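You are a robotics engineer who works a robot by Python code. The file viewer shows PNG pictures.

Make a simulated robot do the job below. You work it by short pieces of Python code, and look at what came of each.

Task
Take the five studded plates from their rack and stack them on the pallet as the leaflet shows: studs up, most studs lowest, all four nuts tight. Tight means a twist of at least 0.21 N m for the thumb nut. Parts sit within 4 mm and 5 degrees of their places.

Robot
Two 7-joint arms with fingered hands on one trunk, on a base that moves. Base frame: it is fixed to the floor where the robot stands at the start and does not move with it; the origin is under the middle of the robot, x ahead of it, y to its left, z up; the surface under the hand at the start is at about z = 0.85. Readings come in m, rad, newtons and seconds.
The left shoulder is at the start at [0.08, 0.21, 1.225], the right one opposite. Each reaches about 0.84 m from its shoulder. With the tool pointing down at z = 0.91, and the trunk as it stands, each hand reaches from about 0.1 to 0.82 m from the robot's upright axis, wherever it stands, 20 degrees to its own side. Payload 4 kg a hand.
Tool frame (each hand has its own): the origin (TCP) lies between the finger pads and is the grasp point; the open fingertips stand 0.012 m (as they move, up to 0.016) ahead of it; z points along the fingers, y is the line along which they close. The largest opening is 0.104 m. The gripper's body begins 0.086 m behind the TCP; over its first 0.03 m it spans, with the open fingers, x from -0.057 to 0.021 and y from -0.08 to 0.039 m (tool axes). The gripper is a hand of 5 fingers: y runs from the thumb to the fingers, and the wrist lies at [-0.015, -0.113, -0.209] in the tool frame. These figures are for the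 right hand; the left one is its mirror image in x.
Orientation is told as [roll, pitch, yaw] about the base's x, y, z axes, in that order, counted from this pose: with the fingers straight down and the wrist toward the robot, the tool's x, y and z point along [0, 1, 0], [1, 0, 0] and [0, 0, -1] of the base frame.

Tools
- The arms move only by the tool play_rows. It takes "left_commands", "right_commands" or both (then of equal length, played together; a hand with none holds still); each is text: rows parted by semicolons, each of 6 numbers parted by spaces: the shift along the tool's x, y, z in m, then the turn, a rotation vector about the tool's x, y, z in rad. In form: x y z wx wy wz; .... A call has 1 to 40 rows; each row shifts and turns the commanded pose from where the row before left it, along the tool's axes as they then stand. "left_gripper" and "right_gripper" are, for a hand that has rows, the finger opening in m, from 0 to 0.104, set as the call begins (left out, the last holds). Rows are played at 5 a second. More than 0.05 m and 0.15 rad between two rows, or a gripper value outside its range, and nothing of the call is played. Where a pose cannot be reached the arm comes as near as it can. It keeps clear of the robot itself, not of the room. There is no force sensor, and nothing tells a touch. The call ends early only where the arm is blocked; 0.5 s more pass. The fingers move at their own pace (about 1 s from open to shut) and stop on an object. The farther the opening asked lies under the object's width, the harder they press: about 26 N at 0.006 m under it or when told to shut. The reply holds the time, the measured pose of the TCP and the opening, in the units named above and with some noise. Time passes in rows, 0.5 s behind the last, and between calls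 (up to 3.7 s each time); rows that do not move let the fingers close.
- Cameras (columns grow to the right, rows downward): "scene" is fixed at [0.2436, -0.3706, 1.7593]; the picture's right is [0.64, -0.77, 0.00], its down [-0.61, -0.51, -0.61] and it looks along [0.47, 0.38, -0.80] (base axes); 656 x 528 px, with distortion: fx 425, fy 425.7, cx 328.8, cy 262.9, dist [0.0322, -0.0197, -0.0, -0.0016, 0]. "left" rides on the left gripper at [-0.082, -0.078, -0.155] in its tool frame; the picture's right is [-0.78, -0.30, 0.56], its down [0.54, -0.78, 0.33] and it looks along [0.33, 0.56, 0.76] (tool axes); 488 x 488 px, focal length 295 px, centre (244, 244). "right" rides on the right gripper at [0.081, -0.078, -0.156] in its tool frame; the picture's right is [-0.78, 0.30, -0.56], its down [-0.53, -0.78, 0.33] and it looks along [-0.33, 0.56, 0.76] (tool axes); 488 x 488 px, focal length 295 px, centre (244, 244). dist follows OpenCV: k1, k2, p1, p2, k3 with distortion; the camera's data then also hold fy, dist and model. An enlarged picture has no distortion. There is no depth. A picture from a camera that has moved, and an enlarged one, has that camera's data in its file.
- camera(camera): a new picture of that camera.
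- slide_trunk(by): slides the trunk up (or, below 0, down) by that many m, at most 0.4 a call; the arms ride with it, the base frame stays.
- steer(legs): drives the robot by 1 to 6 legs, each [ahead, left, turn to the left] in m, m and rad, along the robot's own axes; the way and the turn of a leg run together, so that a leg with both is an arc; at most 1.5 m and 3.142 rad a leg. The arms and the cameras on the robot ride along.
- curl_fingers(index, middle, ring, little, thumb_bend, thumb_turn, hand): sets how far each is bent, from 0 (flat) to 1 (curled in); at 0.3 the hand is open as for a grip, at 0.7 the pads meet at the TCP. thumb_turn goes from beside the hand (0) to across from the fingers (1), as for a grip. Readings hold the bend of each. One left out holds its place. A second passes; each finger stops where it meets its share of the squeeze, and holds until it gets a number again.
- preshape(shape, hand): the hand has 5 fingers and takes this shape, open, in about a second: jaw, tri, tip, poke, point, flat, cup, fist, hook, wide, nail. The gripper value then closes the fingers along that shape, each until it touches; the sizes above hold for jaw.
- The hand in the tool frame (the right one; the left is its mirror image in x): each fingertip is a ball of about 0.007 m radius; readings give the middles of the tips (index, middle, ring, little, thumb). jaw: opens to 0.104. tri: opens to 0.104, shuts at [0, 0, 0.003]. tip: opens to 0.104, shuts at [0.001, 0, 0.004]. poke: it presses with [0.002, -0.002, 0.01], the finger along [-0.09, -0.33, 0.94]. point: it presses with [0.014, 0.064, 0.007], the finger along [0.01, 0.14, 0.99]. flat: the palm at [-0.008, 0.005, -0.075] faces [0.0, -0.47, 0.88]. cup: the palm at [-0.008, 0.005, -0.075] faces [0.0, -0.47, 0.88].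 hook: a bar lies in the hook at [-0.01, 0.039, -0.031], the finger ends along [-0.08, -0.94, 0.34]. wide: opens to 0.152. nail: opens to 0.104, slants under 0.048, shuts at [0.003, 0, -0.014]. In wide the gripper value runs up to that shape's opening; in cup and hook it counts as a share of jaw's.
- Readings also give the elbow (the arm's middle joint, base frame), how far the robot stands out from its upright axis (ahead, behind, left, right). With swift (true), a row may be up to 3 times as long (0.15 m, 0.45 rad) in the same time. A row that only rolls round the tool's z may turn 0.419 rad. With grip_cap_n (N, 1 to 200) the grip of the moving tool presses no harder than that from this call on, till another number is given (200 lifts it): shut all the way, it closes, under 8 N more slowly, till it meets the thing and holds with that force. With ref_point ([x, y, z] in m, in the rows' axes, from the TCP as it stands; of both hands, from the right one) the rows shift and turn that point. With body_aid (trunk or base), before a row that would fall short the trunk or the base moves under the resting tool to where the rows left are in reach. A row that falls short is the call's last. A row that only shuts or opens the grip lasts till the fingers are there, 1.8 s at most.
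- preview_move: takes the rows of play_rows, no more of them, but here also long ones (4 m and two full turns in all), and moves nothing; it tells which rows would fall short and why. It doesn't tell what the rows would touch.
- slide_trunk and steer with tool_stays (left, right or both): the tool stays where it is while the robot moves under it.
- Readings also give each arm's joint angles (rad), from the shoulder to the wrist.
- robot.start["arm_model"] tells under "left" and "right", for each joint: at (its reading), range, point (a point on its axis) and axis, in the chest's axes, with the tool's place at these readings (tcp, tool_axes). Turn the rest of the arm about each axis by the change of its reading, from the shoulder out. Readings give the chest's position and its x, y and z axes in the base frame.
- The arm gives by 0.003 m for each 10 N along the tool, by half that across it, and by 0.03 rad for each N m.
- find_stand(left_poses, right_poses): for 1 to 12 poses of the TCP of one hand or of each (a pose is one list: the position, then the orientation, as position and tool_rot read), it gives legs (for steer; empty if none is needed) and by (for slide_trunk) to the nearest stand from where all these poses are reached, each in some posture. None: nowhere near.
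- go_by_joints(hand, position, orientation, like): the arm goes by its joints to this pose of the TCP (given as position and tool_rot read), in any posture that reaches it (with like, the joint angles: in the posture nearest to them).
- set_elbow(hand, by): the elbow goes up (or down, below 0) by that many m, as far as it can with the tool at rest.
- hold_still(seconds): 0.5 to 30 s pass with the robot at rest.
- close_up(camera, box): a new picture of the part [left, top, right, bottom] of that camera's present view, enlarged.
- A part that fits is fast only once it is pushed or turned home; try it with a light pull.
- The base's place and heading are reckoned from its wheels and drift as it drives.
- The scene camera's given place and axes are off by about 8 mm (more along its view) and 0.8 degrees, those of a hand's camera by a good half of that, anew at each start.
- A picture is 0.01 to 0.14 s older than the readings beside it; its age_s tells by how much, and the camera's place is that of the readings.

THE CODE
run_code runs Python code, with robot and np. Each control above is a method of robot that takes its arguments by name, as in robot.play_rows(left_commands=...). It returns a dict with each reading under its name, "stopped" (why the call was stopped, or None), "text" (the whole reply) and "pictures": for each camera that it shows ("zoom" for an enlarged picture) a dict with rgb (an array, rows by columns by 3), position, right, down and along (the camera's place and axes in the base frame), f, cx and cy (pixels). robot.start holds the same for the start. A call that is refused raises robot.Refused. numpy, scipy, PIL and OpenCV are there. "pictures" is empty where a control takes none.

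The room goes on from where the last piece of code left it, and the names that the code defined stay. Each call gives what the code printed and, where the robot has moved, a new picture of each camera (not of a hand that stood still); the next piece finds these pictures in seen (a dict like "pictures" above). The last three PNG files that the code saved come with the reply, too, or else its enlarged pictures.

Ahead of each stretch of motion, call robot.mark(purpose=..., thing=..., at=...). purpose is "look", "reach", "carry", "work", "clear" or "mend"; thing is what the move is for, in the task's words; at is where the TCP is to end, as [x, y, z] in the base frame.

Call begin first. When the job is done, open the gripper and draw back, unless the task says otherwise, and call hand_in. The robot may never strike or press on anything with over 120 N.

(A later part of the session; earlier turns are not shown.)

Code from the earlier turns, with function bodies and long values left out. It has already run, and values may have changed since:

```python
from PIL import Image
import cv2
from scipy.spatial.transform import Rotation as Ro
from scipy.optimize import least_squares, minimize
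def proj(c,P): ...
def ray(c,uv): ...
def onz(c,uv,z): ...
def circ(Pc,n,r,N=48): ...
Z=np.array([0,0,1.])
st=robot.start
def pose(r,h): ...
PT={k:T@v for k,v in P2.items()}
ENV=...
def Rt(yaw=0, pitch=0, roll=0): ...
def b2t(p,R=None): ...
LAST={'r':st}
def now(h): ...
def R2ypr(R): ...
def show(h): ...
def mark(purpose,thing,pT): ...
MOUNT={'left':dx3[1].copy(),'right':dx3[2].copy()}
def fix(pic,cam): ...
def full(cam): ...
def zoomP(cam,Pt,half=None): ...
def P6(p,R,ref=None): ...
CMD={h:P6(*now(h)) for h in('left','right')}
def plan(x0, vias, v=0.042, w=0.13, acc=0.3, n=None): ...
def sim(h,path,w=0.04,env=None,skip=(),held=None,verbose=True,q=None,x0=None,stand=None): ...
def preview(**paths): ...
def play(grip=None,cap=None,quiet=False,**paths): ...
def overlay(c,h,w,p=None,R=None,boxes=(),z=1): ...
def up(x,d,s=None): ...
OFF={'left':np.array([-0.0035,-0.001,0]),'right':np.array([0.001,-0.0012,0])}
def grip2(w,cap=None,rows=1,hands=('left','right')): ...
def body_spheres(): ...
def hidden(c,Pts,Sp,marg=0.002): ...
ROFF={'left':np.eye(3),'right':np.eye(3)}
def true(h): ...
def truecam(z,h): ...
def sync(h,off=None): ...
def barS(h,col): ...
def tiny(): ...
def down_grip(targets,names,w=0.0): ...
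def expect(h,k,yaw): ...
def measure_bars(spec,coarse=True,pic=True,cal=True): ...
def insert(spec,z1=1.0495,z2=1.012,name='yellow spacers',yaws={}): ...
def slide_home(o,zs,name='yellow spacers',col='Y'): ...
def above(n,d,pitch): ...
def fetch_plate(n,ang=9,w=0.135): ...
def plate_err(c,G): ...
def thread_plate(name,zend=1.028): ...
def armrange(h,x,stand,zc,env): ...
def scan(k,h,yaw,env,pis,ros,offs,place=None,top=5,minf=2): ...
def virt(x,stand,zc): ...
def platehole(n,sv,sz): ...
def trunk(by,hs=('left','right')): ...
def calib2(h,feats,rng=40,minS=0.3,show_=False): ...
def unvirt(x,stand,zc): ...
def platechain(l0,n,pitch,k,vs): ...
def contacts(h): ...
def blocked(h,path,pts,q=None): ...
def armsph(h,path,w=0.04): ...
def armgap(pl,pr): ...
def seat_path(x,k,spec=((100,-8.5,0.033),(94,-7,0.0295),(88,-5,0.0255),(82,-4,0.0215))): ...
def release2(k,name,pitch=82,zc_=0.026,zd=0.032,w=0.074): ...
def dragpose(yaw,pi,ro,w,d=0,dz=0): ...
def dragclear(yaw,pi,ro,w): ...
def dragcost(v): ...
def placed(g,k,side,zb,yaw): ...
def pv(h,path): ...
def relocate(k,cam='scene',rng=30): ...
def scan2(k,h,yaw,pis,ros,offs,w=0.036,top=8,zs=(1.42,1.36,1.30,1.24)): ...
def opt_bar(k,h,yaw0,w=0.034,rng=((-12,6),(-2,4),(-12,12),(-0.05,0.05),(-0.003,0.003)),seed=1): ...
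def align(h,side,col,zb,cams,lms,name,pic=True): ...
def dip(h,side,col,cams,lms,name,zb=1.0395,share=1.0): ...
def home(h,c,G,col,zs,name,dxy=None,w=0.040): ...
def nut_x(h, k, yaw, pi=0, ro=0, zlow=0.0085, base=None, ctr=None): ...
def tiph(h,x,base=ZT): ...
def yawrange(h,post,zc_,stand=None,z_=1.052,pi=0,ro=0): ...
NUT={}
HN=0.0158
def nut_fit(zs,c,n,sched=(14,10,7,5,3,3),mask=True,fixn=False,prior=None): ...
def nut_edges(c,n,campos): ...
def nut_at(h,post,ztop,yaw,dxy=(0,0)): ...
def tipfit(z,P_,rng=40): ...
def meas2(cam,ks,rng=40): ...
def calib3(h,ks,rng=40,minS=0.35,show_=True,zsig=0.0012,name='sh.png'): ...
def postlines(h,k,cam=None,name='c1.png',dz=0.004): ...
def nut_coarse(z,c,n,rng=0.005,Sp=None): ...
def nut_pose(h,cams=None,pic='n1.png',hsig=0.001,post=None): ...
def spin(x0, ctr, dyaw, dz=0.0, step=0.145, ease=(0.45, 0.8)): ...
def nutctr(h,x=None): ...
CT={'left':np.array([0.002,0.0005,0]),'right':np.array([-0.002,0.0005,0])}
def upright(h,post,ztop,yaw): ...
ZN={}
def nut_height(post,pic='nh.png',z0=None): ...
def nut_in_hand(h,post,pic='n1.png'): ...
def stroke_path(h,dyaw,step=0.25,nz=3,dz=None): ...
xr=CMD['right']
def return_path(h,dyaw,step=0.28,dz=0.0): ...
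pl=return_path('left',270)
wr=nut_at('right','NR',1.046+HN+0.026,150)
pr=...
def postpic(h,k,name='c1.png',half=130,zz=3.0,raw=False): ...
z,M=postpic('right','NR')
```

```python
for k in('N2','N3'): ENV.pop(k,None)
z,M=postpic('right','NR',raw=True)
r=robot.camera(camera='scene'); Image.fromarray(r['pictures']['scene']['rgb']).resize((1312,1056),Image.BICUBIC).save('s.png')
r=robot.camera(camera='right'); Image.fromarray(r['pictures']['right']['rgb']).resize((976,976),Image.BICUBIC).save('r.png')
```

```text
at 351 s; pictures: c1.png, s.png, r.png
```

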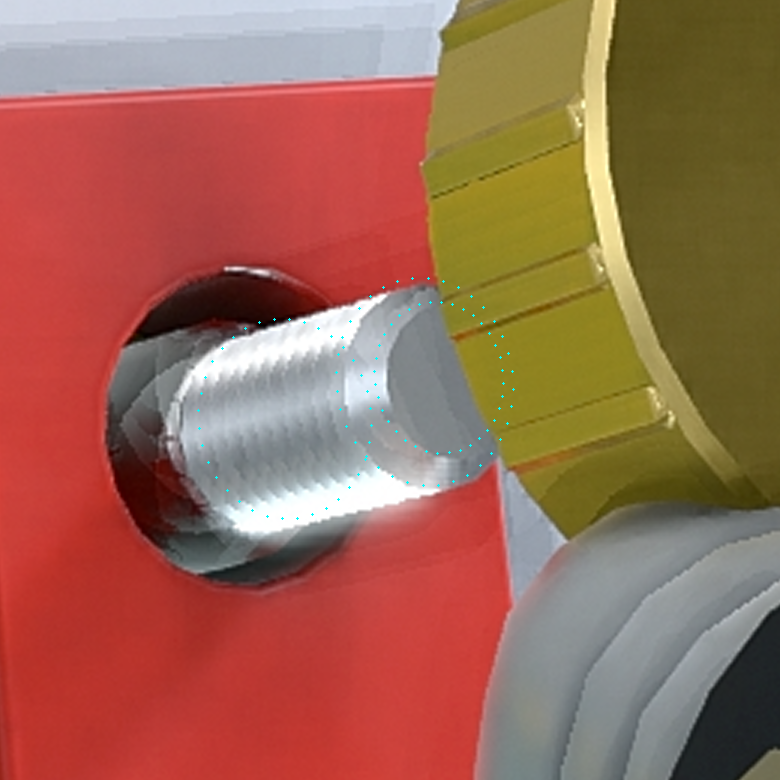

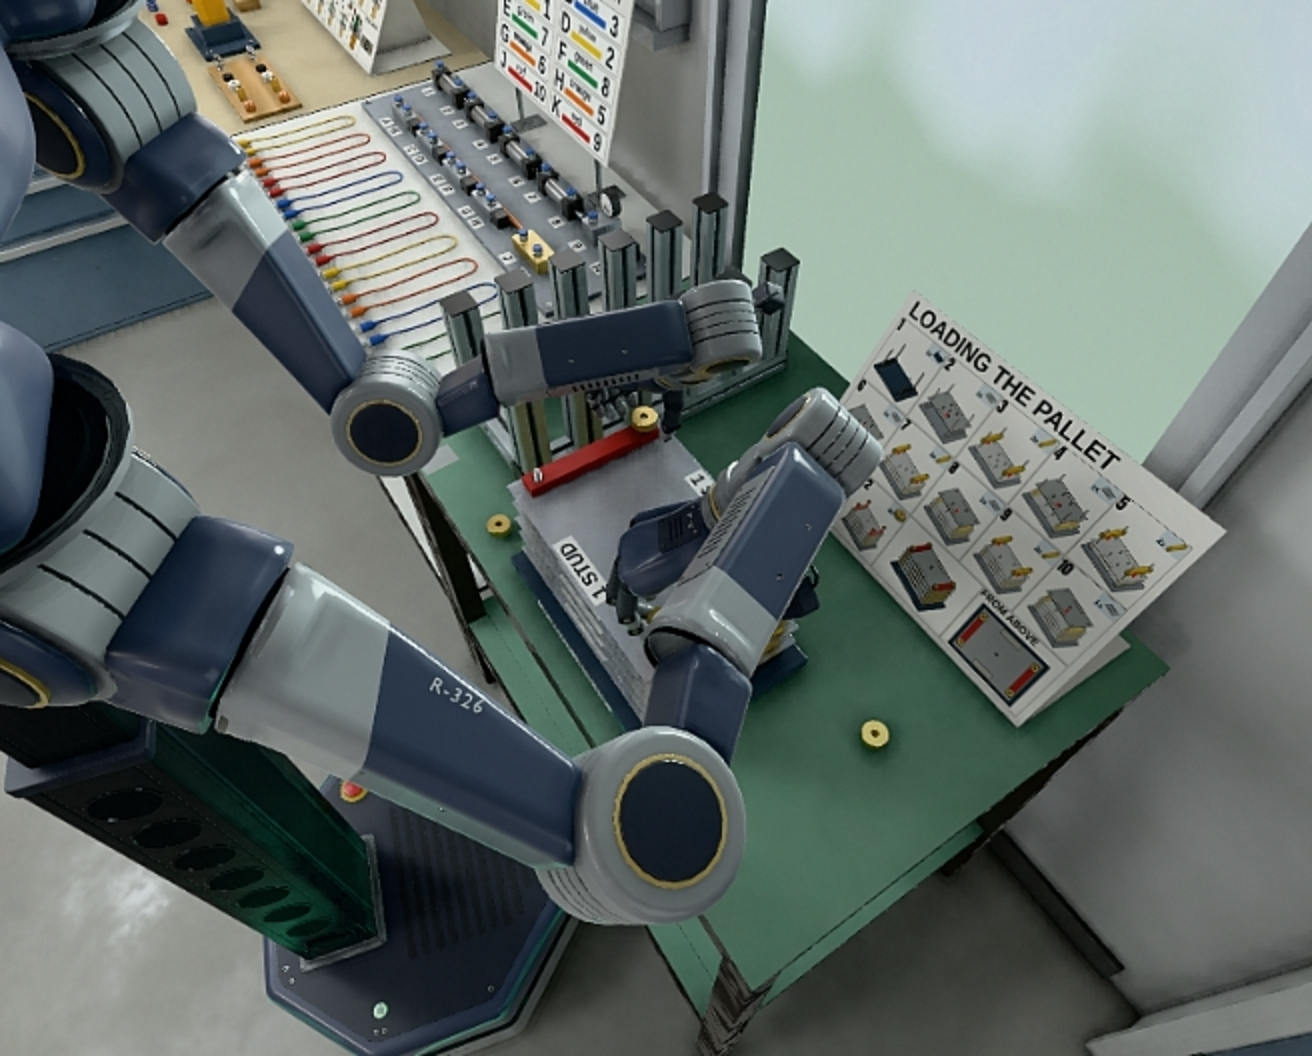

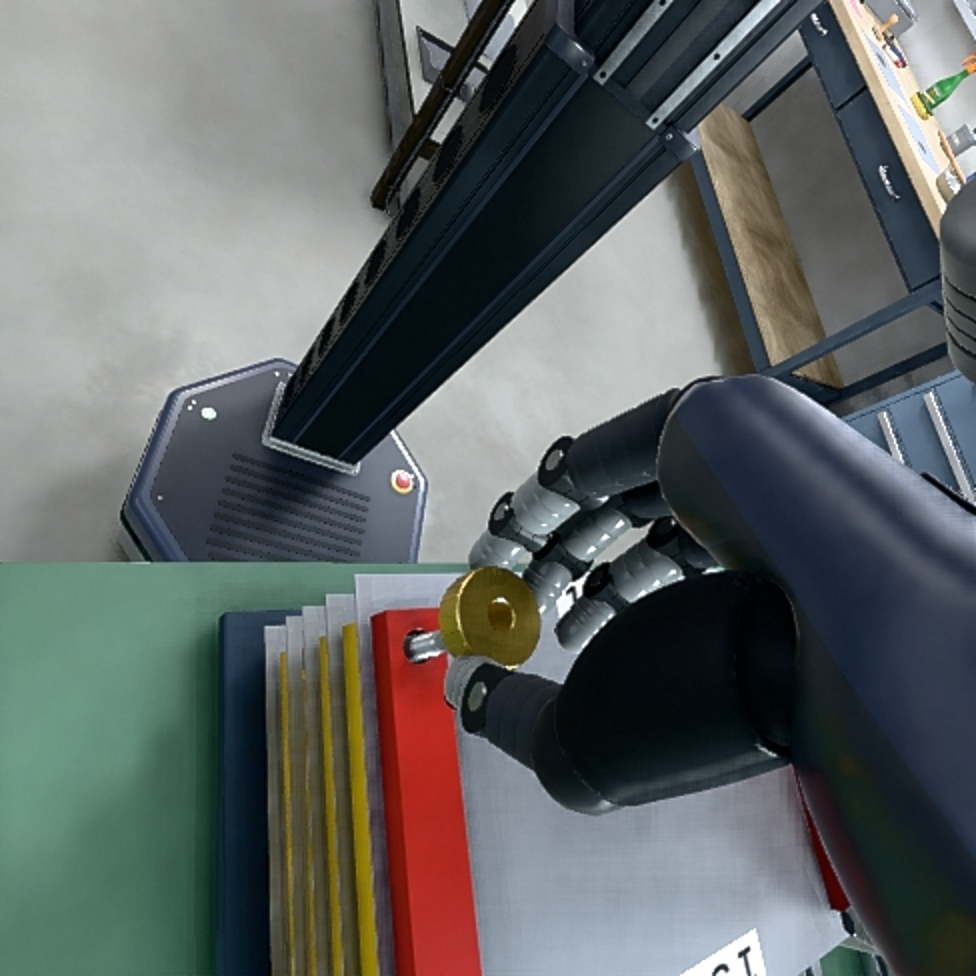

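```python
h='right'
uv=(np.array([452.5,384.])-M[:,2])/M[0,0]
Pm=np.ravel(onz(z,uv,PT['NR'][2])); OFF[h]=PT['NR']-Pm; ROFF[h]=np.eye(3); print('OFF',OFF[h]*1000)
show(h)
c,n=nut_pose(h,('right','left'),post='NR')
z,M=postpic('right','NR')
print(CMD[h], P6(*true(h),ref=CMD[h]))
```

```text
OFF [-0.3189 -0.5327  0.    ]
right t 350.8 [0.5583 0.0368 1.0876] [149.83  -0.06  -0.52] w 0.0167 q [0.52, 1.09, -1.48, 1.27, 1.64, -1.84, -2.07] elbow [ 0.4  -0.16  1.31]
right nut top [0.5584 0.0359 1.0908] (hand cam [0. 0. 0.] ) tilt [-2.1  1. ] in hand [ 0.1 -0.6 -3.2] [-0.3  2.4]
   hole bottom - tip [-1.3 -5.8 28.8]
[  0.5598   0.0394   1.0862 150.       0.3438  -0.2865] [  0.558    0.0363   1.0876 149.8301  -0.0573  -0.5157]
at 351 s; pictures: n1.png, c1.png
```

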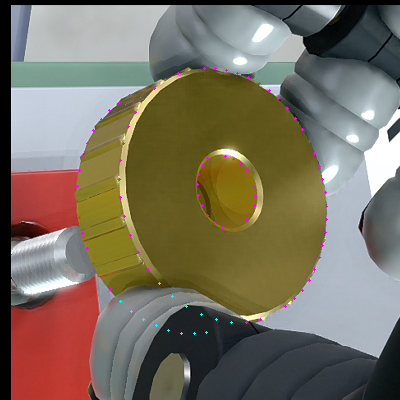

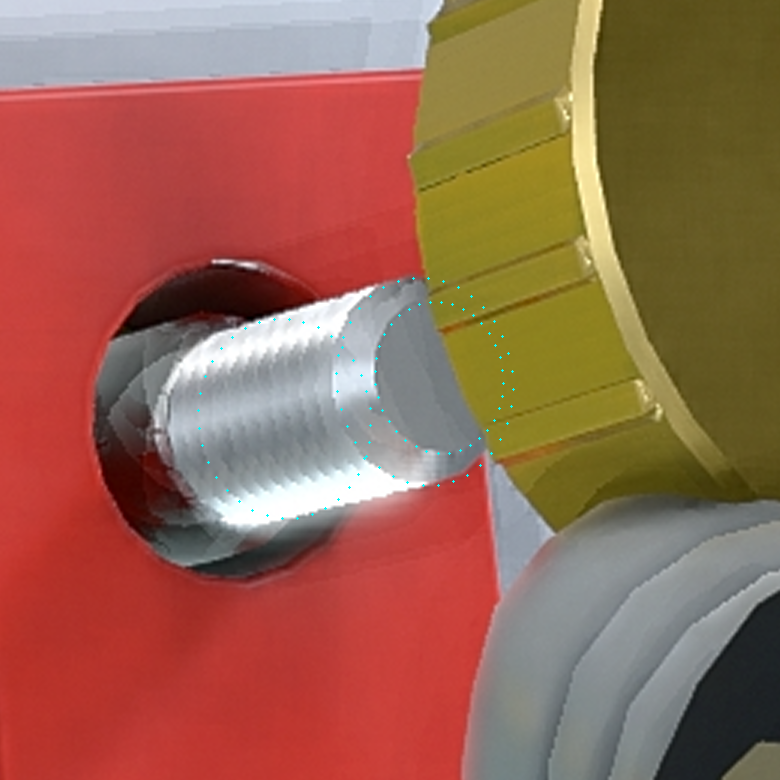

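```python
h='right'; sync(h)
x1=nut_at(h,'NR',1.0462+HN+0.003,150); print(x1, CMD[h])
xa=x1.copy(); xa[2]+=0.010
pa=plan(CMD[h],[np.r_[xa,0.4],np.r_[x1,0.25]]); print(len(pa)); sim(h,pa,w=0.027,skip=('postNR',))
mark('carry','thumb nut',x1)
play(right=pa)
c,n=nut_pose(h,('right','scene'),post='NR')
z,M=postpic('right','NR',half=180,zz=2.2)
```

```text
[  0.5598   0.0419   1.0619 150.      -2.4177  -0.3081] [  0.558    0.0363   1.0876 149.8301  -0.0573  -0.5157]
4
right 4 rows; ikerr 0.0002 margins [1.37, 1.08, 1.07, 1.11, 1.21, 0.17, 0.86] 
  q [0.47, 1.05, -1.5, 1.15, 1.64, -1.82, -2.15] elbow [ 0.41 -0.15  1.3 ] 
   [(0.0171, 'barR', 'thumb', 4), (0.0311, 'pl4', 'thumb', 4), (0.0331, 'sp3R', 'thumb', 4), (0.0611, 'pl3', 'thumb', 4)]
["right joints allow a turn about the tool's z of: [4.538, -1.222]"]
right t 352.1 [0.561  0.0419 1.0603] [150.04  -1.95  -0.63] w 0.0167 q [0.48, 1.09, -1.55, 1.18, 1.69, -1.78, -2.13] elbow [ 0.41 -0.16  1.31]
   err mm [ 1.2 -0.  -1.6] deg [ 0.04 -0.57  0.03]
   scene (array([-5., -3.]), 0.37)
right nut top [0.5606 0.0432 1.0632] (hand cam [ 0.4 -1.7  0.7] ) tilt [-0.4  0. ] in hand [-1.6  1.1 -2.9] [-0.4  2.4]
   hole bottom - tip [0.4 1.8 1.3]
at 352 s; pictures: scene, right, n1.png, c1.png
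```

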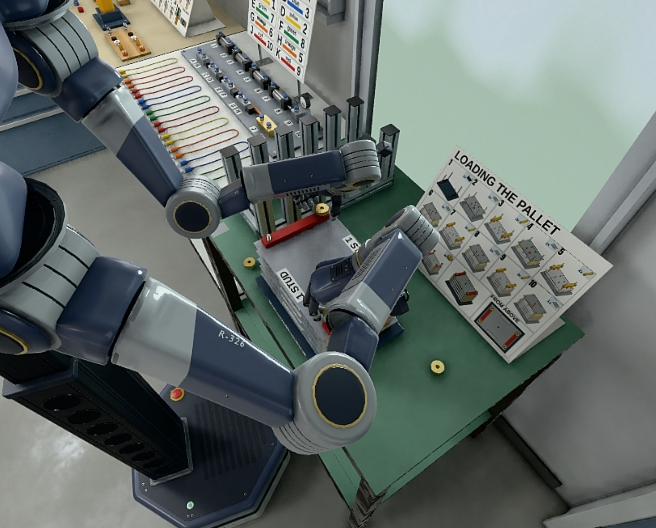

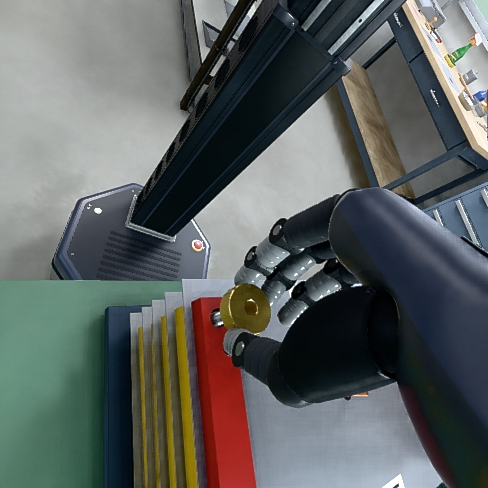

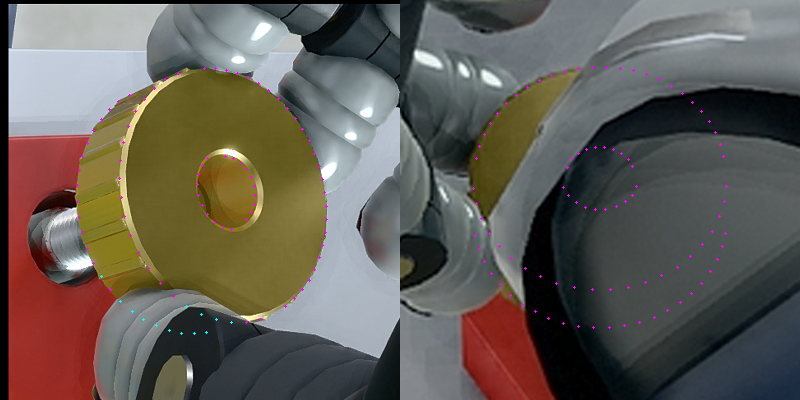

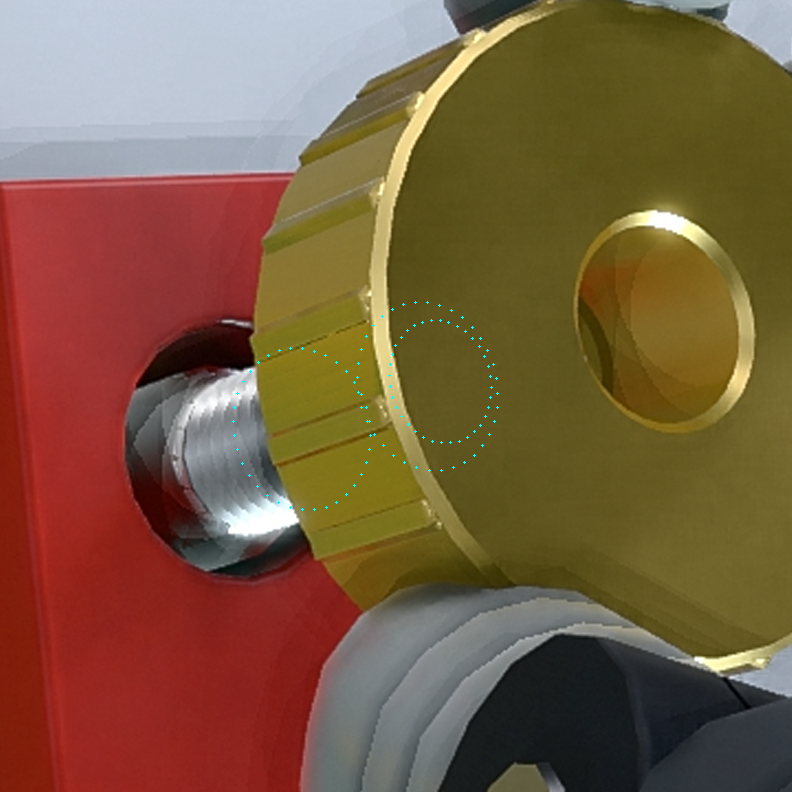

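```python
h='right'
NUT[h]=(np.array([0.0001,-0.0006,-0.0032]),NUT[h][1])
x2=CMD[h].copy(); x2[:3]+=[0,-0.0004,-0.008]
pa=plan(CMD[h],[np.r_[x2,0.06]]); print(len(pa))
mark('carry','thumb nut',x2)
play(right=pa)
keep=NUT[h]
c,n=nut_pose(h,('right',),post='NR')
z,M=postpic('right','NR',half=180,zz=2.2)
```

```text
4
["right joints allow a turn about the tool's z of: [4.363, -1.222]"]
right t 353.4 [0.5608 0.042  1.053 ] [150.04  -1.95  -0.63] w 0.016 q [0.48, 1.08, -1.56, 1.16, 1.68, -1.76, -2.15] elbow [ 0.41 -0.16  1.3 ]
   err mm [ 1.   0.5 -0.9] deg [ 0.04 -0.57  0.03]
right nut top [0.5588 0.0401 1.056 ] (hand cam [0. 0. 0.] ) tilt [-1.1 -0.1] in hand [ 2.   0.9 -3. ] [0.  2.8]
   hole bottom - tip [-1.2 -1.3 -6. ]
at 353 s; pictures: scene, right, n1.png, c1.png
```

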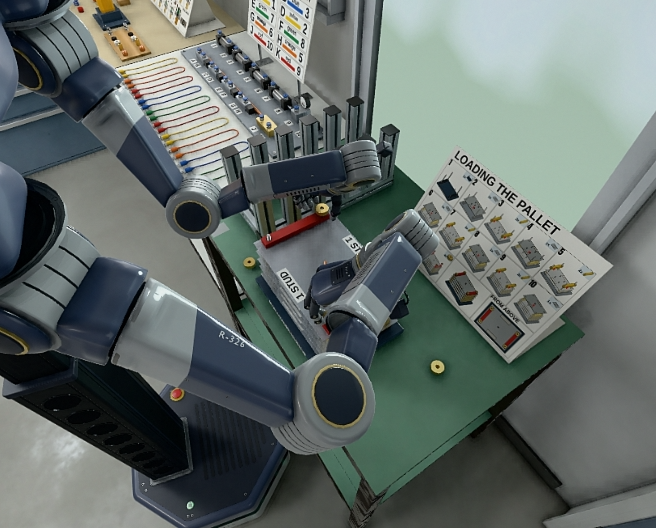

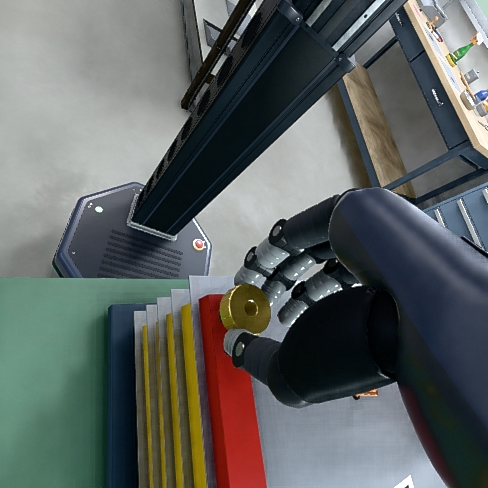

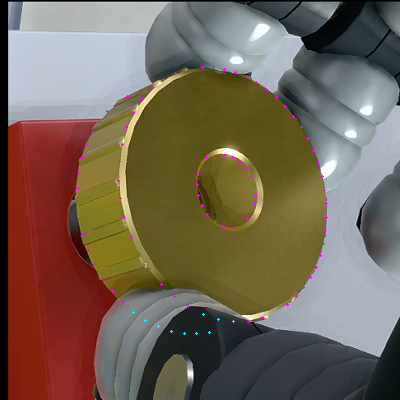

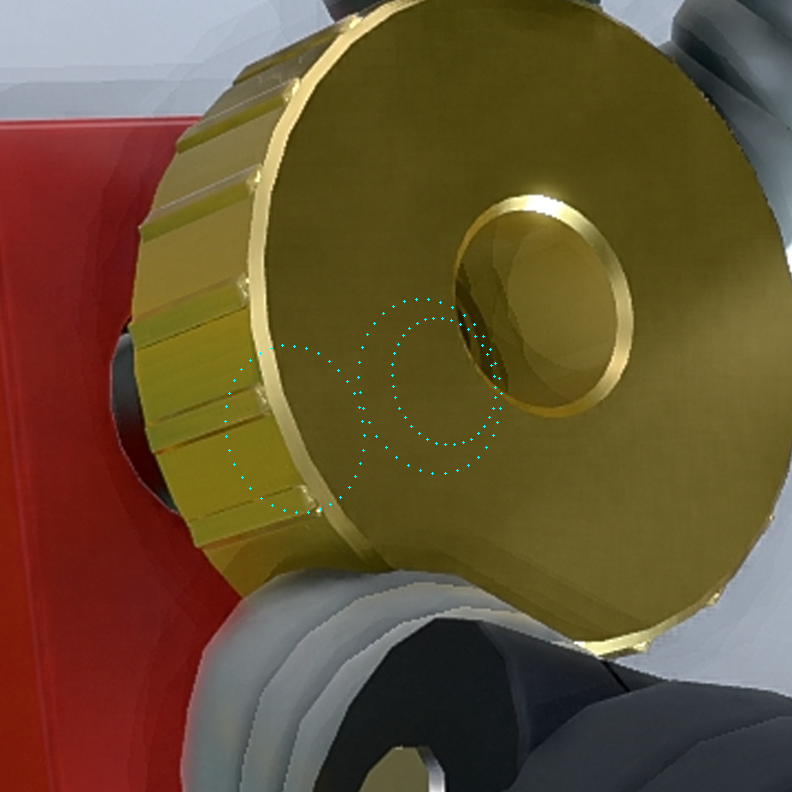

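```python
p,R=now('right')
for i in range(3):
    c=full('right'); print((R.T@(c['position']-p)*1000).round(2), (R.T@c['along']).round(4), (R.T@c['right']).round(4))
tiny()
```

```text
[  81.08  -67.79 -143.09] [-0.3288  0.5571  0.7626] [-0.7797  0.2955 -0.5521]
[  81.08  -67.79 -143.09] [-0.3288  0.5571  0.7626] [-0.7797  0.2955 -0.5521]
[  81.08  -67.79 -143.09] [-0.3288  0.5571  0.7626] [-0.7797  0.2955 -0.5521]
at 353 s; pictures: none.png
```

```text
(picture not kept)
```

```python
p,R=now('right'); c=full('right')
for i in range(3):
    z=zoomP('right',np.r_[PT['NR'][:2],1.05]); print(((z['position']-c['position'])*1000).round(2))
for i in range(3):
    NUT['right']=keep; nut_pose('right',('right',),post='NR')
```

```text
[-1.16  0.54  0.58]
[-1.16  0.54  0.58]
[-1.16  0.54  0.58]
right nut top [0.5588 0.0401 1.056 ] (hand cam [0. 0. 0.] ) tilt [-1.  -0.1] in hand [ 2.1  0.9 -3. ] [-0.1  2.8]
   hole bottom - tip [-1.3 -1.3 -6. ]
right nut top [0.5588 0.0401 1.056 ] (hand cam [0. 0. 0.] ) tilt [-1.2 -0.1] in hand [ 2.1  0.9 -3. ] [0.1 2.9]
   hole bottom - tip [-1.2 -1.3 -6. ]
right nut top [0.5588 0.0401 1.056 ] (hand cam [0. 0. 0.] ) tilt [-1.2 -0.1] in hand [ 2.1  0.9 -3. ] [0.1 2.9]
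   hole bottom - tip [-1.2 -1.3 -6. ]
at 353 s; pictures: n1.png
```

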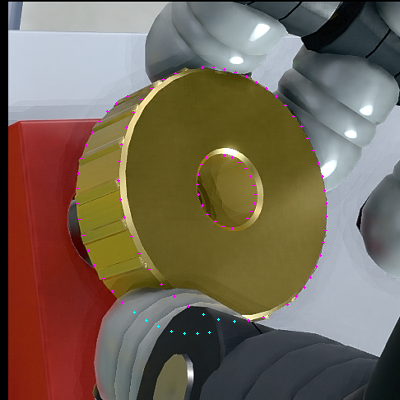

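```python
r=robot.close_up(camera='right',box=[200,260,290,350]); print(r.keys()); print(r['text'][:600]); zz_=r['pictures']['zoom']; print({k:v for k,v in zz_.items() if k!='rgb'})
r2=robot.camera(camera='right'); print({k:v for k,v in r2['pictures']['right'].items() if k!='rgb'})
print({k:v for k,v in seen['right'].items() if k!='rgb'})
print({k:v for k,v in LAST['r']['pictures'].get('right',{}).items() if k!='rgb'})
pb,Rb_=pose(LAST['r'],'right'); print(pb, Rb_.T@(np.array(zz_['position'])-pb))
print(MOUNT); tiny()
```

```text
dict_keys(['stopped', 'text', '5.42 times; it has an f, cx and cy of its own', 'pictures'])
5.42 times; it has an f, cx and cy of its own
{'position': array([ 0.5462, -0.2363,  1.2058]), 'right': array([0.3661, 0.7317, 0.5749]), 'down': array([ 0.9177, -0.1814, -0.3535]), 'along': array([-0.1543,  0.6571, -0.7379]), 'f': 1601.7, 'cx': 238.6, 'cy': -86.8, 'age_s': 0.023}
{'position': array([ 0.5462, -0.2363,  1.2058]), 'right': array([0.3661, 0.7317, 0.5749]), 'down': array([ 0.9177, -0.1814, -0.3535]), 'along': array([-0.1543,  0.6571, -0.7379]), 'f': 295.4, 'cx': 244.0, 'cy': 244.0, 'age_s': 0.023}
{'position': array([ 0.5462, -0.2363,  1.2058]), 'right': array([0.3661, 0.7317, 0.5749]), 'down': array([ 0.9177, -0.1814, -0.3535]), 'along': array([-0.1543,  0.6571, -0.7379]), 'f': 295.4, 'cx': 244.0, 'cy': 244.0, 'age_s': 0.023}
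{}
[ 0.5501 -0.1195  1.053 ] [ 0.0819 -0.0764 -0.1564]
{'left': array([-0.0049, -0.0066, -0.0106, -0.0001, -0.0031, -0.0035]), 'right': array([-0.0036, -0.003 ,  0.0155,  0.0034, -0.0059,  0.0022])}
at 353 s; pictures: none.png
```

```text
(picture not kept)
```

```python
HE={}
for h in('left','right'):
    c0=robot.start['pictures'][h]; p0,R0=pose(st,h); A=np.c_[c0['right'],c0['down'],c0['along']]; HE[h]=(R0.T@(c0['position']-p0),R0.T@A); print(h,HE[h][0].round(4),HE[h][1].T.round(3).tolist())
OVR={}
def fresh(h):
    c=robot.camera(camera=h)['pictures'][h]; A=np.c_[c['right'],c['down'],c['along']]; R=Ro.from_matrix(A@HE[h][1].T).as_matrix(); p=c['position']-R@HE[h][0]
    OVR[h]=(LAST['r'],p,R)
def now(h):
    if h in OVR and OVR[h][0] is LAST['r']: return b2t(OVR[h][1],OVR[h][2])
    return b2t(*pose(LAST['r'],h))
for h in('left','right'):
    a=now(h); fresh(h); b=now(h); print(h,((b[0]-a[0])*1000).round(1),np.degrees(Ro.from_matrix(b[1]@a[1].T).as_rotvec()).round(2), ((b[0]-CMD[h][:3])*1000).round(1))
NUT['right']=keep; nut_pose('right',('right',),post='NR')
nut_in_hand('left','FL',pic='n2.png')
```

```text
left [-0.0818 -0.0773 -0.154 ] [[-0.775, -0.296, 0.558], [0.536, -0.776, 0.333], [0.334, 0.557, 0.761]]
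right [ 0.0818 -0.0777 -0.1558] [[-0.777, 0.294, -0.557], [-0.533, -0.777, 0.333], [-0.335, 0.556, 0.76]]
left [ 1.9 -0.7 -1.4] [-0.13 -0.1   0.13] [ 4.2 -2.3 -3. ]
right [-1.1  0.4  0.5] [-0.04 -0.02  0.  ] [-0.1  1.  -0.4]
right nut top [0.5588 0.0399 1.0563] (hand cam [0. 0. 0.] ) tilt [-0.7  0.2] in hand [ 2.  -0.4 -2.8] [-0.4  2.6]
   hole bottom - tip [-1.3 -1.6 -5.7]
left nut in hand [ 1.8  0.5 -2.8] free fit dz -1.1 off [-2.2  3.3  0.6] [92]
at 353 s; pictures: n1.png, n2.png
```

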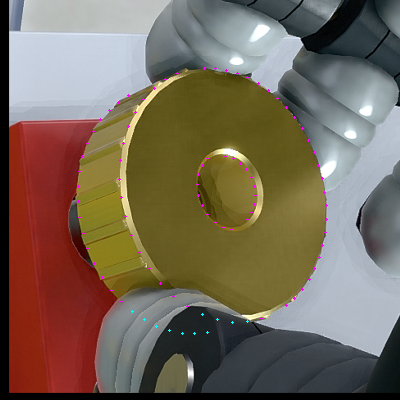

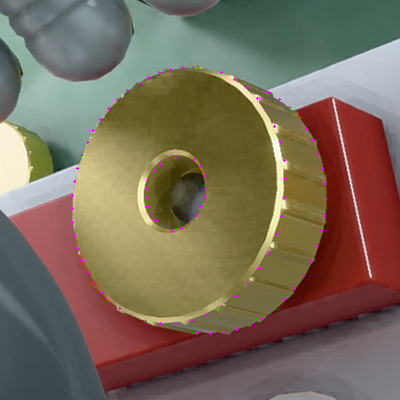

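```python
HE['left']=(np.array([-0.0817,-0.0778,-0.155]),HE['left'][1]); HE['right']=(np.array([0.0814,-0.0779,-0.1557]),HE['right'][1])
for h in('left','right'): fresh(h); print(h,((now(h)[0]-CMD[h][:3])*1000).round(1), R2ypr(now(h)[1]).round(2))
print(LAST['r']['right_fingertips']); print(LAST['r']['left_fingertips'])
T=np.array(LAST['r']['right_fingertips'])[[0,1,4]]
s=least_squares(lambda x:np.linalg.norm(T[:,:2]-x[:2],axis=1)-x[2],[0,0,0.02]); print(s.x*1000)
NUT['right']=keep; nut_pose('right',('right',),post='NR',pic=None)
nut_in_hand('left','FL',pic=None)
print(LAST['r']['text'])
z=zoomP('right',np.r_[PT['NR'][:2],1.05],half=70); Image.fromarray(overlay(z,'right',0.02,z=2)).save('o.png')
```

```text
left [ 4.2 -1.8 -4.1] [100.17  -0.2    0.04]
right [-0.5  0.7 -0.2] [150.04  -1.91  -0.6 ]
[[0.0078, 0.0168, 0.0044], [-0.0112, 0.0149, 0.004], [-0.0279, 0.0097, 0.0], [-0.0417, 0.0111, -0.012], [0.0008, -0.019, 0.0028]]
[[-0.0057, 0.0315, 0.004], [0.0109, 0.0316, 0.0034], [0.0271, 0.0315, -0.0003], [0.0429, 0.0331, -0.0123], [0.0008, -0.0314, 0.0027]]
[-0.0909 -0.2415 18.7797]
right nut top [0.5588 0.0399 1.0563] (hand cam [0. 0. 0.] ) tilt [-0.8  0.2] in hand [ 1.6 -0.7 -2.7] [-0.4  2.7]
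   hole bottom - tip [-1.3 -1.6 -5.7]
left nut in hand [ 1.9 -0.  -3.9] free fit dz -1.2 off [-2.2  3.3  0.6] [92]
time_s: 353.4
left_position: [0.7554, 0.0778, 1.0479]
left_tool_rot: [0.002, -0.006, 1.462]
left_grip_width: 0.0486
left_shape: jaw
left_bend: [0.52, 0.52, 0.52, 0.52, 0.5, 1.0]
left_fingertips: [[-0.0057, 0.0315, 0.004], [0.0109, 0.0316, 0.0034], [0.0271, 0.0315, -0.0003], [0.0429, 0.0331, -0.0123], [0.0008, -0.0314, 0.0027]]
left_joint angles: [-0.686, 0.698, 0.593, 1.084, -0.955, -2.012, 2.004]
left_elbow: [0.4974, 0.1549, 1.2078]
right_position: [0.5501, -0.1195, 1.053]
right_tool_rot: [-0.011, -0.034, 2.335]
right_grip_width: 0.016
right_shape: jaw
right_bend: [0.62, 0.64, 0.68, 0.68, 0.6, 1.0]
right_fingertips: [[0.0078, 0.0168, 0.0044], [-0.0112, 0.0149, 0.004], [-0.0279, 0.0097, 0.0], [-0.0417, 0.0111, -0.012], [0.0008, -0.019, 0.0028]]
right_joint angles: [0.478, 1.079, -1.559, 1.162, 1.677, -1.765, -2.15]
right_elbow: [0.3508, -0.2684, 1.3028]
right joints allow a turn about the tool's z of: [4.363, -1.222]
trunk travel left (down, up): [-0.822, 0.018]
robot x, y, heading: [0.27, 0.1876, -0.542]
stands out: [0.58, 0.27, 0.3, 0.423]
chest position: [0.2724, 0.186, 1.4469]
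chest axes: [[0.8566, -0.5159, -0.0028], [0.5159, 0.8566, 0.0009], [0.002, -0.0022, 1.0]]
at 353 s; pictures: o.png
```

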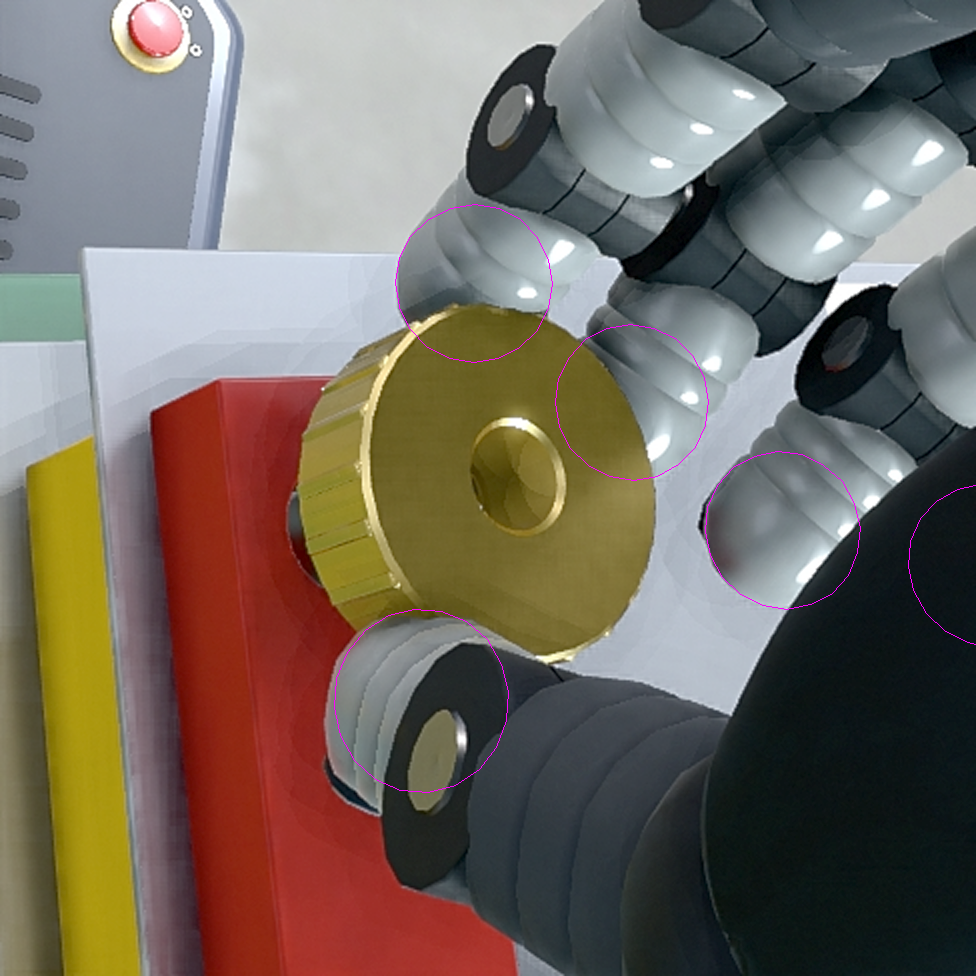

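```python
NUT['right']=(np.array([0.0007,-0.0004,-0.003]),np.array([-0.005,0.043,-0.999]))
NUT['left']=(np.array([0.0012,-0.0003,-0.0032]),NUT['left'][1])
h='right'; x3=CMD[h].copy(); x3[2]-=0.0055
head=list(plan(CMD[h],[np.r_[x3,0.06]],n=4))
pr=head+spin(x3,nutctr(h,x3),-225,-225/360*0.00125-0.0003)
pl=stroke_path('left',-270,step=0.172)
print(len(pr),len(pl),pl[0]-CMD['left'])
print(armgap(pl,pr))
sim('left',pl,w=0.027,skip=('postFL',)); sim('right',pr,w=0.027,skip=('postNR',))
preview(left=pl,right=pr)
```

```text
33 33 [ 0.0009 -0.0006  0.0015  0.      0.      0.    ]
[0.086, 0.086, 0.086, 0.086, 0.091, 0.1, 0.112, 0.113, 0.116, 0.126, 0.125, 0.12, 0.122, 0.131, 0.138, 0.148, 0.162, 0.18, 0.2, 0.212, 0.209, 0.207, 0.202, 0.186, 0.173, 0.163, 0.155, 0.155, 0.144, 0.128, 0.114, 0.107, 0.105]
left 33 rows; ikerr 0.0002 margins [1.09, 1.23, 1.71, 0.74, 1.77, 0.0, 0.68] 
  q [0.29, 0.91, -0.85, 0.83, 1.09, -2.01, -2.32] elbow [0.56 0.46 1.25] 
   [(0.0054, 'barL', 'middle', 33), (0.0192, 'pl4', 'middle', 32), (0.0213, 'sp3L', 'middle', 33), (0.0492, 'pl3', 'middle', 32)]
right 33 rows; ikerr 0.0002 margins [0.03, 0.95, 0.15, 0.55, 1.17, 0.22, 0.83] 
  q [1.84, -0.2, -2.39, 1.7, -0.85, -1.79, 1.39] elbow [0.24 0.08 1.15] 
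   [(0.0027, 'barR', 'thumb', 29), (0.0165, 'pl4', 'thumb', 32), (0.0187, 'sp3R', 'thumb', 29), (0.0465, 'pl3', 'thumb', 32)]
preview: every row is in reach
at 353 s; pictures: scene
```

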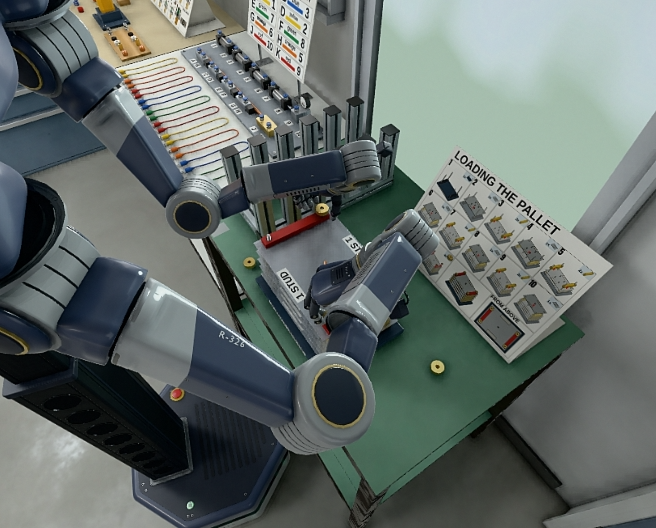

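```python
mark('work','thumb nuts',pr[-1])
r=play(left=pl,right=pr,grip={'left':0.0})
for h in('left','right'): fresh(h); print(h,r[h+'_fingertips'],((now(h)[0]-CMD[h][:3])*1000).round(1), R2ypr(now(h)[1]).round(2))
nut_height('FL',pic='nh.png'); nut_height('NR',pic='nh2.png',z0=1.051)
zl=zoomP('left',np.r_[PT['FL'][:2],1.045],half=60); zr=zoomP('right',np.r_[PT['NR'][:2],1.045],half=60)
Image.fromarray(np.hstack([overlay(zl,'left',0.02),overlay(zr,'right',0.02)])).save('o.png')
```

```text
["left joints allow a turn about the tool's z of: [0.873, -4.189]", "right joints allow a turn about the tool's z of: [0.873, -5.236]"]
left t 360.5 [0.7018 0.2958 1.0499] [-169.83    0.     -0.69] w 0.0201 q [0.28, 0.92, -0.84, 0.81, 1.08, -2.01, -2.32] elbow [0.57 0.46 1.25]
   err mm [ 2.5  3.7 -0.2] deg [0.68 0.12 0.17]
right t 360.5 [0.5599 0.0394 1.0492] [-74.98  -2.98   0.29] w 0.0168 q [1.53, -0.3, -1.99, 1.71, -0.97, -1.69, 1.32] elbow [0.23 0.12 1.16]
   err mm [ 0.6 -0.5  1.9] deg [-0.39 -0.72  0.02]
left [[-0.0072, 0.0158, 0.0031], [0.0111, 0.0206, 0.0043], [0.0266, 0.014, 0.0013], [0.0433, 0.0157, -0.0117], [-0.0007, -0.015, 0.0019]] [ 3.1  5.5 -3. ] [-169.74   -0.     -0.87]
right [[0.0085, 0.0158, 0.0038], [-0.0112, 0.0149, 0.004], [-0.0279, 0.0097, 0.0], [-0.0417, 0.0111, -0.012], [0.001, -0.0198, 0.0028]] [ 1.3 -0.1  2.7] [-74.81  -2.97   0.12]
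FL hidden from the scene camera None
NR hidden from the scene camera None
at 360 s; pictures: scene, right, left, o.png
```

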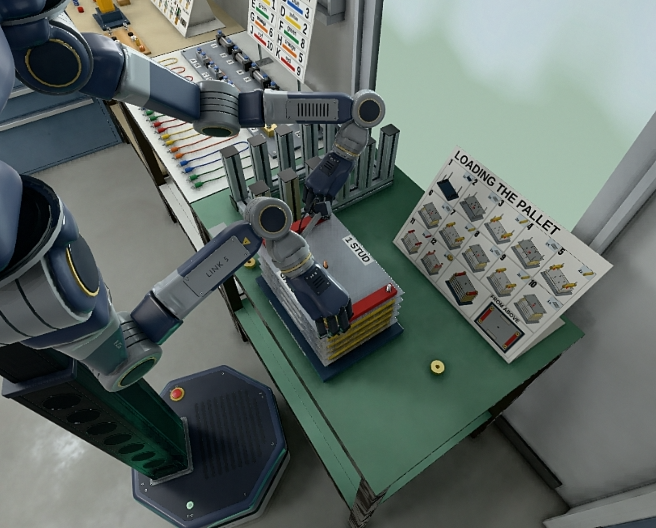

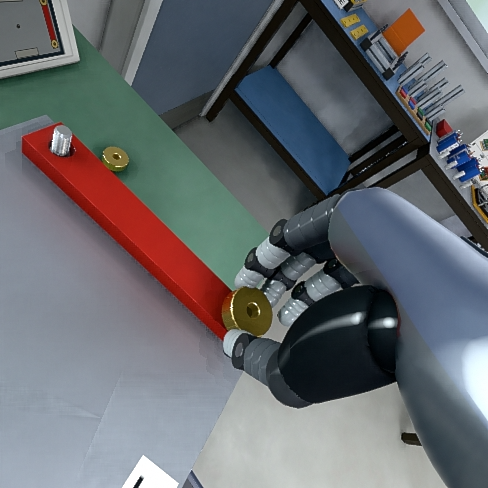

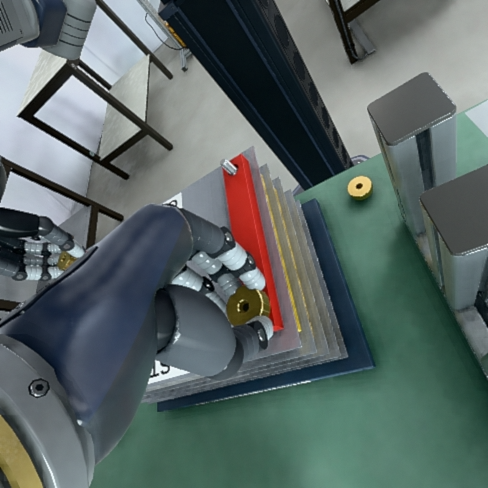

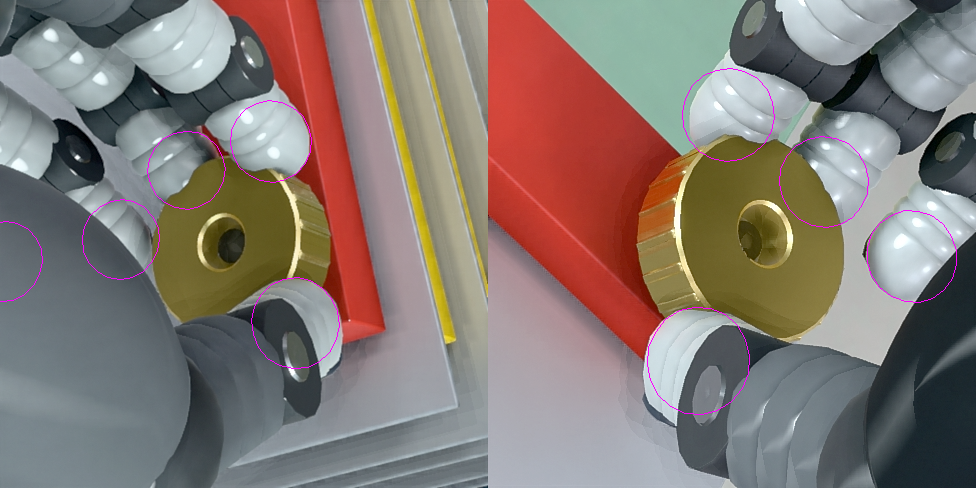

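```python
print(ENV['pallet'])
def tiles(h):
    out=[]
    for y in(0,162,325):
        for x in(0,162,325):
            z=fix(robot.close_up(camera=h,box=[x,y,x+163,y+163])['pictures']['zoom'],h); out.append(z)
    return out
def castd(o,D):
    t=np.where(D[:,2]<-0.3,-o[2]/np.minimum(D[:,2],-0.3),3.0); t=np.minimum(t,3.0)
    for k,B in ENV.items():
        oo=(o-B[0])@B[1]; dd=D@B[1]; dd=np.where(np.abs(dd)<1e-9,1e-9,dd); t1=(-B[2]-oo)/dd; t2=(B[2]-oo)/dd
        tn=np.minimum(t1,t2).max(1); tf=np.maximum(t1,t2).min(1); hit=(tn<tf)&(tn>0.02); t=np.where(hit&(tn<t),tn,t)
    return t
def spring(h,A,B,Sp=None,pic=None):
    Sp=body_spheres() if Sp is None else Sp; P=[];U=[];I=[]; ims=[]
    for i,(a,b) in enumerate(zip(A,B)):
        ga,gb=[cv2.GaussianBlur(cv2.cvtColor(z['rgb'],cv2.COLOR_RGB2GRAY),(0,0),1.2) for z in(a,b)]
        gb=np.clip(gb*(ga.mean()/gb.mean()),0,255).astype(np.uint8)
        f=cv2.goodFeaturesToTrack(ga,40,0.05,18,blockSize=9); im=a['rgb'].copy(); ims.append(im)
        if f is None: continue
        g,s,e=cv2.calcOpticalFlowPyrLK(ga,gb,f,None,winSize=(31,31),maxLevel=3); f2,s2,e2=cv2.calcOpticalFlowPyrLK(gb,ga,g,None,winSize=(31,31),maxLevel=3)
        ok=(s.ravel()>0)&(np.linalg.norm(f2-f,axis=2).ravel()<0.4)&(cv2.cornerMinEigenVal(ga,9)[f[:,0,1].astype(int),f[:,0,0].astype(int)]>3e-4); f=f[ok,0]; g=g[ok,0]
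        if not len(f): continue
        D=np.array([np.ravel(ray(a,u)) for u in f]); D/=np.linalg.norm(D,axis=1)[:,None]; X=a['position']+D*castd(a['position'],D)[:,None]
        S2=Sp[np.linalg.norm(Sp[:,:3]-a['position'],axis=1)>Sp[:,3]+0.012]; k=~hidden(a,X,S2,0.008)
        for x,u,v in zip(X[k],f[k],g[k]): P.append(x); U.append(v-u+proj(a,x)); I.append(i); cv2.line(im,tuple(u.astype(int).tolist()),tuple((u+5*(v-u)).astype(int).tolist()),(255,0,255),3)
    P=np.array(P);U=np.array(U);I=np.array(I); p,R=now(h)
    def res(x):
        Rr=Ro.from_rotvec(x[3:]).as_matrix(); Q=(P-p-x[:3])@Rr+p
        return np.concatenate([(proj(A[i],Q[I==i])-U[I==i]).ravel() for i in np.unique(I)])
    s=least_squares(res,np.zeros(6),x_scale=0.001,loss='soft_l1',f_scale=0.3); s=least_squares(res,s.x,x_scale=0.001,loss='cauchy',f_scale=0.3)
    print(h,'moved mm',(s.x[:3]*1000).round(2),'turned deg',np.degrees(s.x[3:]).round(3),'n',len(P),'med res',np.median(np.abs(s.fun)).round(2),'-> twist N m',round(-s.x[5]/0.03,3))
    if pic: Image.fromarray(np.vstack([np.hstack(ims[i:i+3]) for i in(0,3,6)])).resize((900,900)).save(pic)
    return s.x
TA={h:tiles(h) for h in('left','right')}; SpA=body_spheres(); qA={h:np.array(LAST['r'][h+'_joint angles']) for h in('left','right')}; PA={h:now(h) for h in('left','right')}
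spring('left',TA['left'],tiles('left'))
zl=zoomP('left',np.r_[PT['FL'][:2],1.046],half=41); zr=zoomP('right',np.r_[PT['NR'][:2],1.046],half=41)
Image.fromarray(np.hstack([zl['rgb'],zr['rgb']])).resize((1464,732),Image.BICUBIC).save('o.png'); ZG={'left':zl,'right':zr}
```

```text
(array([0.6305, 0.1665, 0.8594]), array([[1., 0., 0.],
       [0., 1., 0.],
       [0., 0., 1.]]), array([0.1115, 0.1585, 0.01  ]))
left moved mm [-0.   -0.   -0.01] turned deg [ 0. -0.  0.] n 87 med res 0.02 -> twist N m -0.0
at 360 s; pictures: o.png
```

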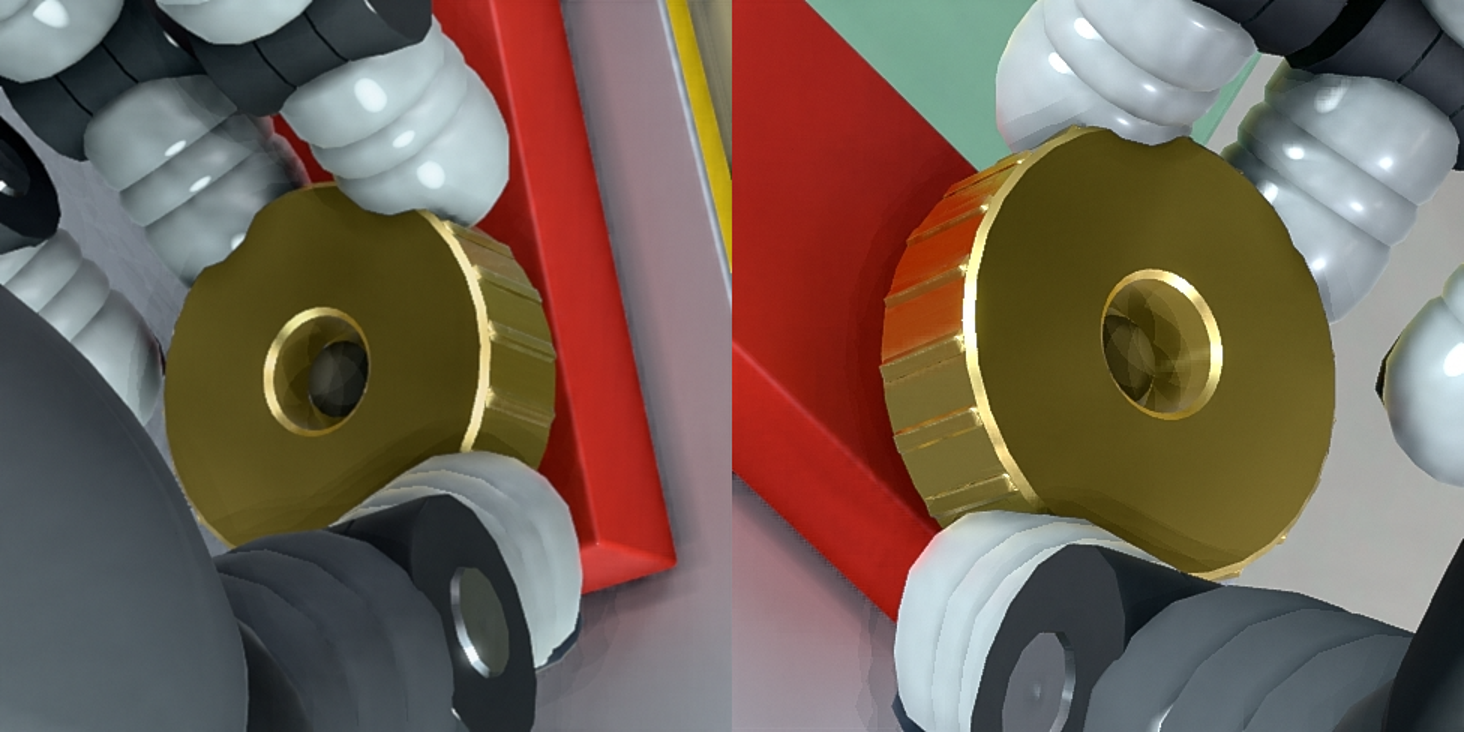

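```python
mark('work','thumb nuts',CMD['right'])
r=grip2(0.048)
for h in('left','right'):
    fresh(h); print(h,'reading moved',((now(h)[0]-PA[h][0])*1000).round(1),np.degrees(Ro.from_matrix(now(h)[1]@PA[h][1].T).as_rotvec()).round(2), (np.array(r[h+'_joint angles'])-qA[h]).round(3))
    spring(h,TA[h],tiles(h),np.vstack([SpA,body_spheres()]),pic=h[0]+'s.png')
ZN['FL']=1.0491; ZN['NR']=1.0509
nut_in_hand('left','FL',pic='n1.png'); nut_in_hand('right','NR',pic='n2.png')
Image.fromarray(np.hstack([np.array(Image.open(f)) for f in('n1.png','n2.png')])).save('o.png')
Image.fromarray(np.hstack([np.array(Image.open(f)) for f in('ls.png','rs.png')])).save('o2.png'); tiny()
```

```text
left t 362.7 [0.7027 0.2901 1.0492] [-169.6     0.06   -0.52] w 0.0482 q [0.28, 0.92, -0.84, 0.82, 1.09, -2.01, -2.31] elbow [0.57 0.46 1.25]
   tips [[-0.0067, 0.0311, 0.0041], [0.011, 0.0313, 0.0041], [0.0271, 0.0323, 0.0009], [0.0432, 0.0329, -0.0117], [0.0007, -0.032, 0.002]]
right t 362.7 [0.5594 0.0407 1.0477] [-74.77  -2.58  -0.11] w 0.0478 q [1.53, -0.3, -1.99, 1.71, -0.97, -1.69, 1.32] elbow [0.23 0.12 1.16]
   tips [[0.0071, 0.0309, 0.004], [-0.0109, 0.0306, 0.0037], [-0.0277, 0.0327, 0.0006], [-0.0424, 0.0343, -0.0126], [0.0002, -0.0321, 0.0033]]
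left reading moved [ 1.4 -5.4  1.7] [-0.24 -0.09  0.21] [-0.008  0.001  0.005  0.004  0.006  0.005  0.011]
left moved mm [ 1.18 -6.06  1.08] turned deg [-0.263 -0.093  0.167] n 62 med res 0.26 -> twist N m -0.097
right reading moved [ 0.4  0.6 -2.4] [0.44 0.29 0.19] [-0.003  0.     0.001  0.     0.004 -0.002  0.   ]
right moved mm [ 0.8  0.8 -1.5] turned deg [0.369 0.25  0.164] n 97 med res 0.16 -> twist N m -0.095
left nut in hand [-0.7  2.1 -0.1] free fit dz -0.5 off [-1.2 -0.7  0.2] [91]
right nut in hand [-1.3 -0.2 -3.4] free fit dz 0.0 off [ 0.5  1.  -0. ] [88]
at 363 s; pictures: scene, right, left, o.png, o2.png, none.png
```

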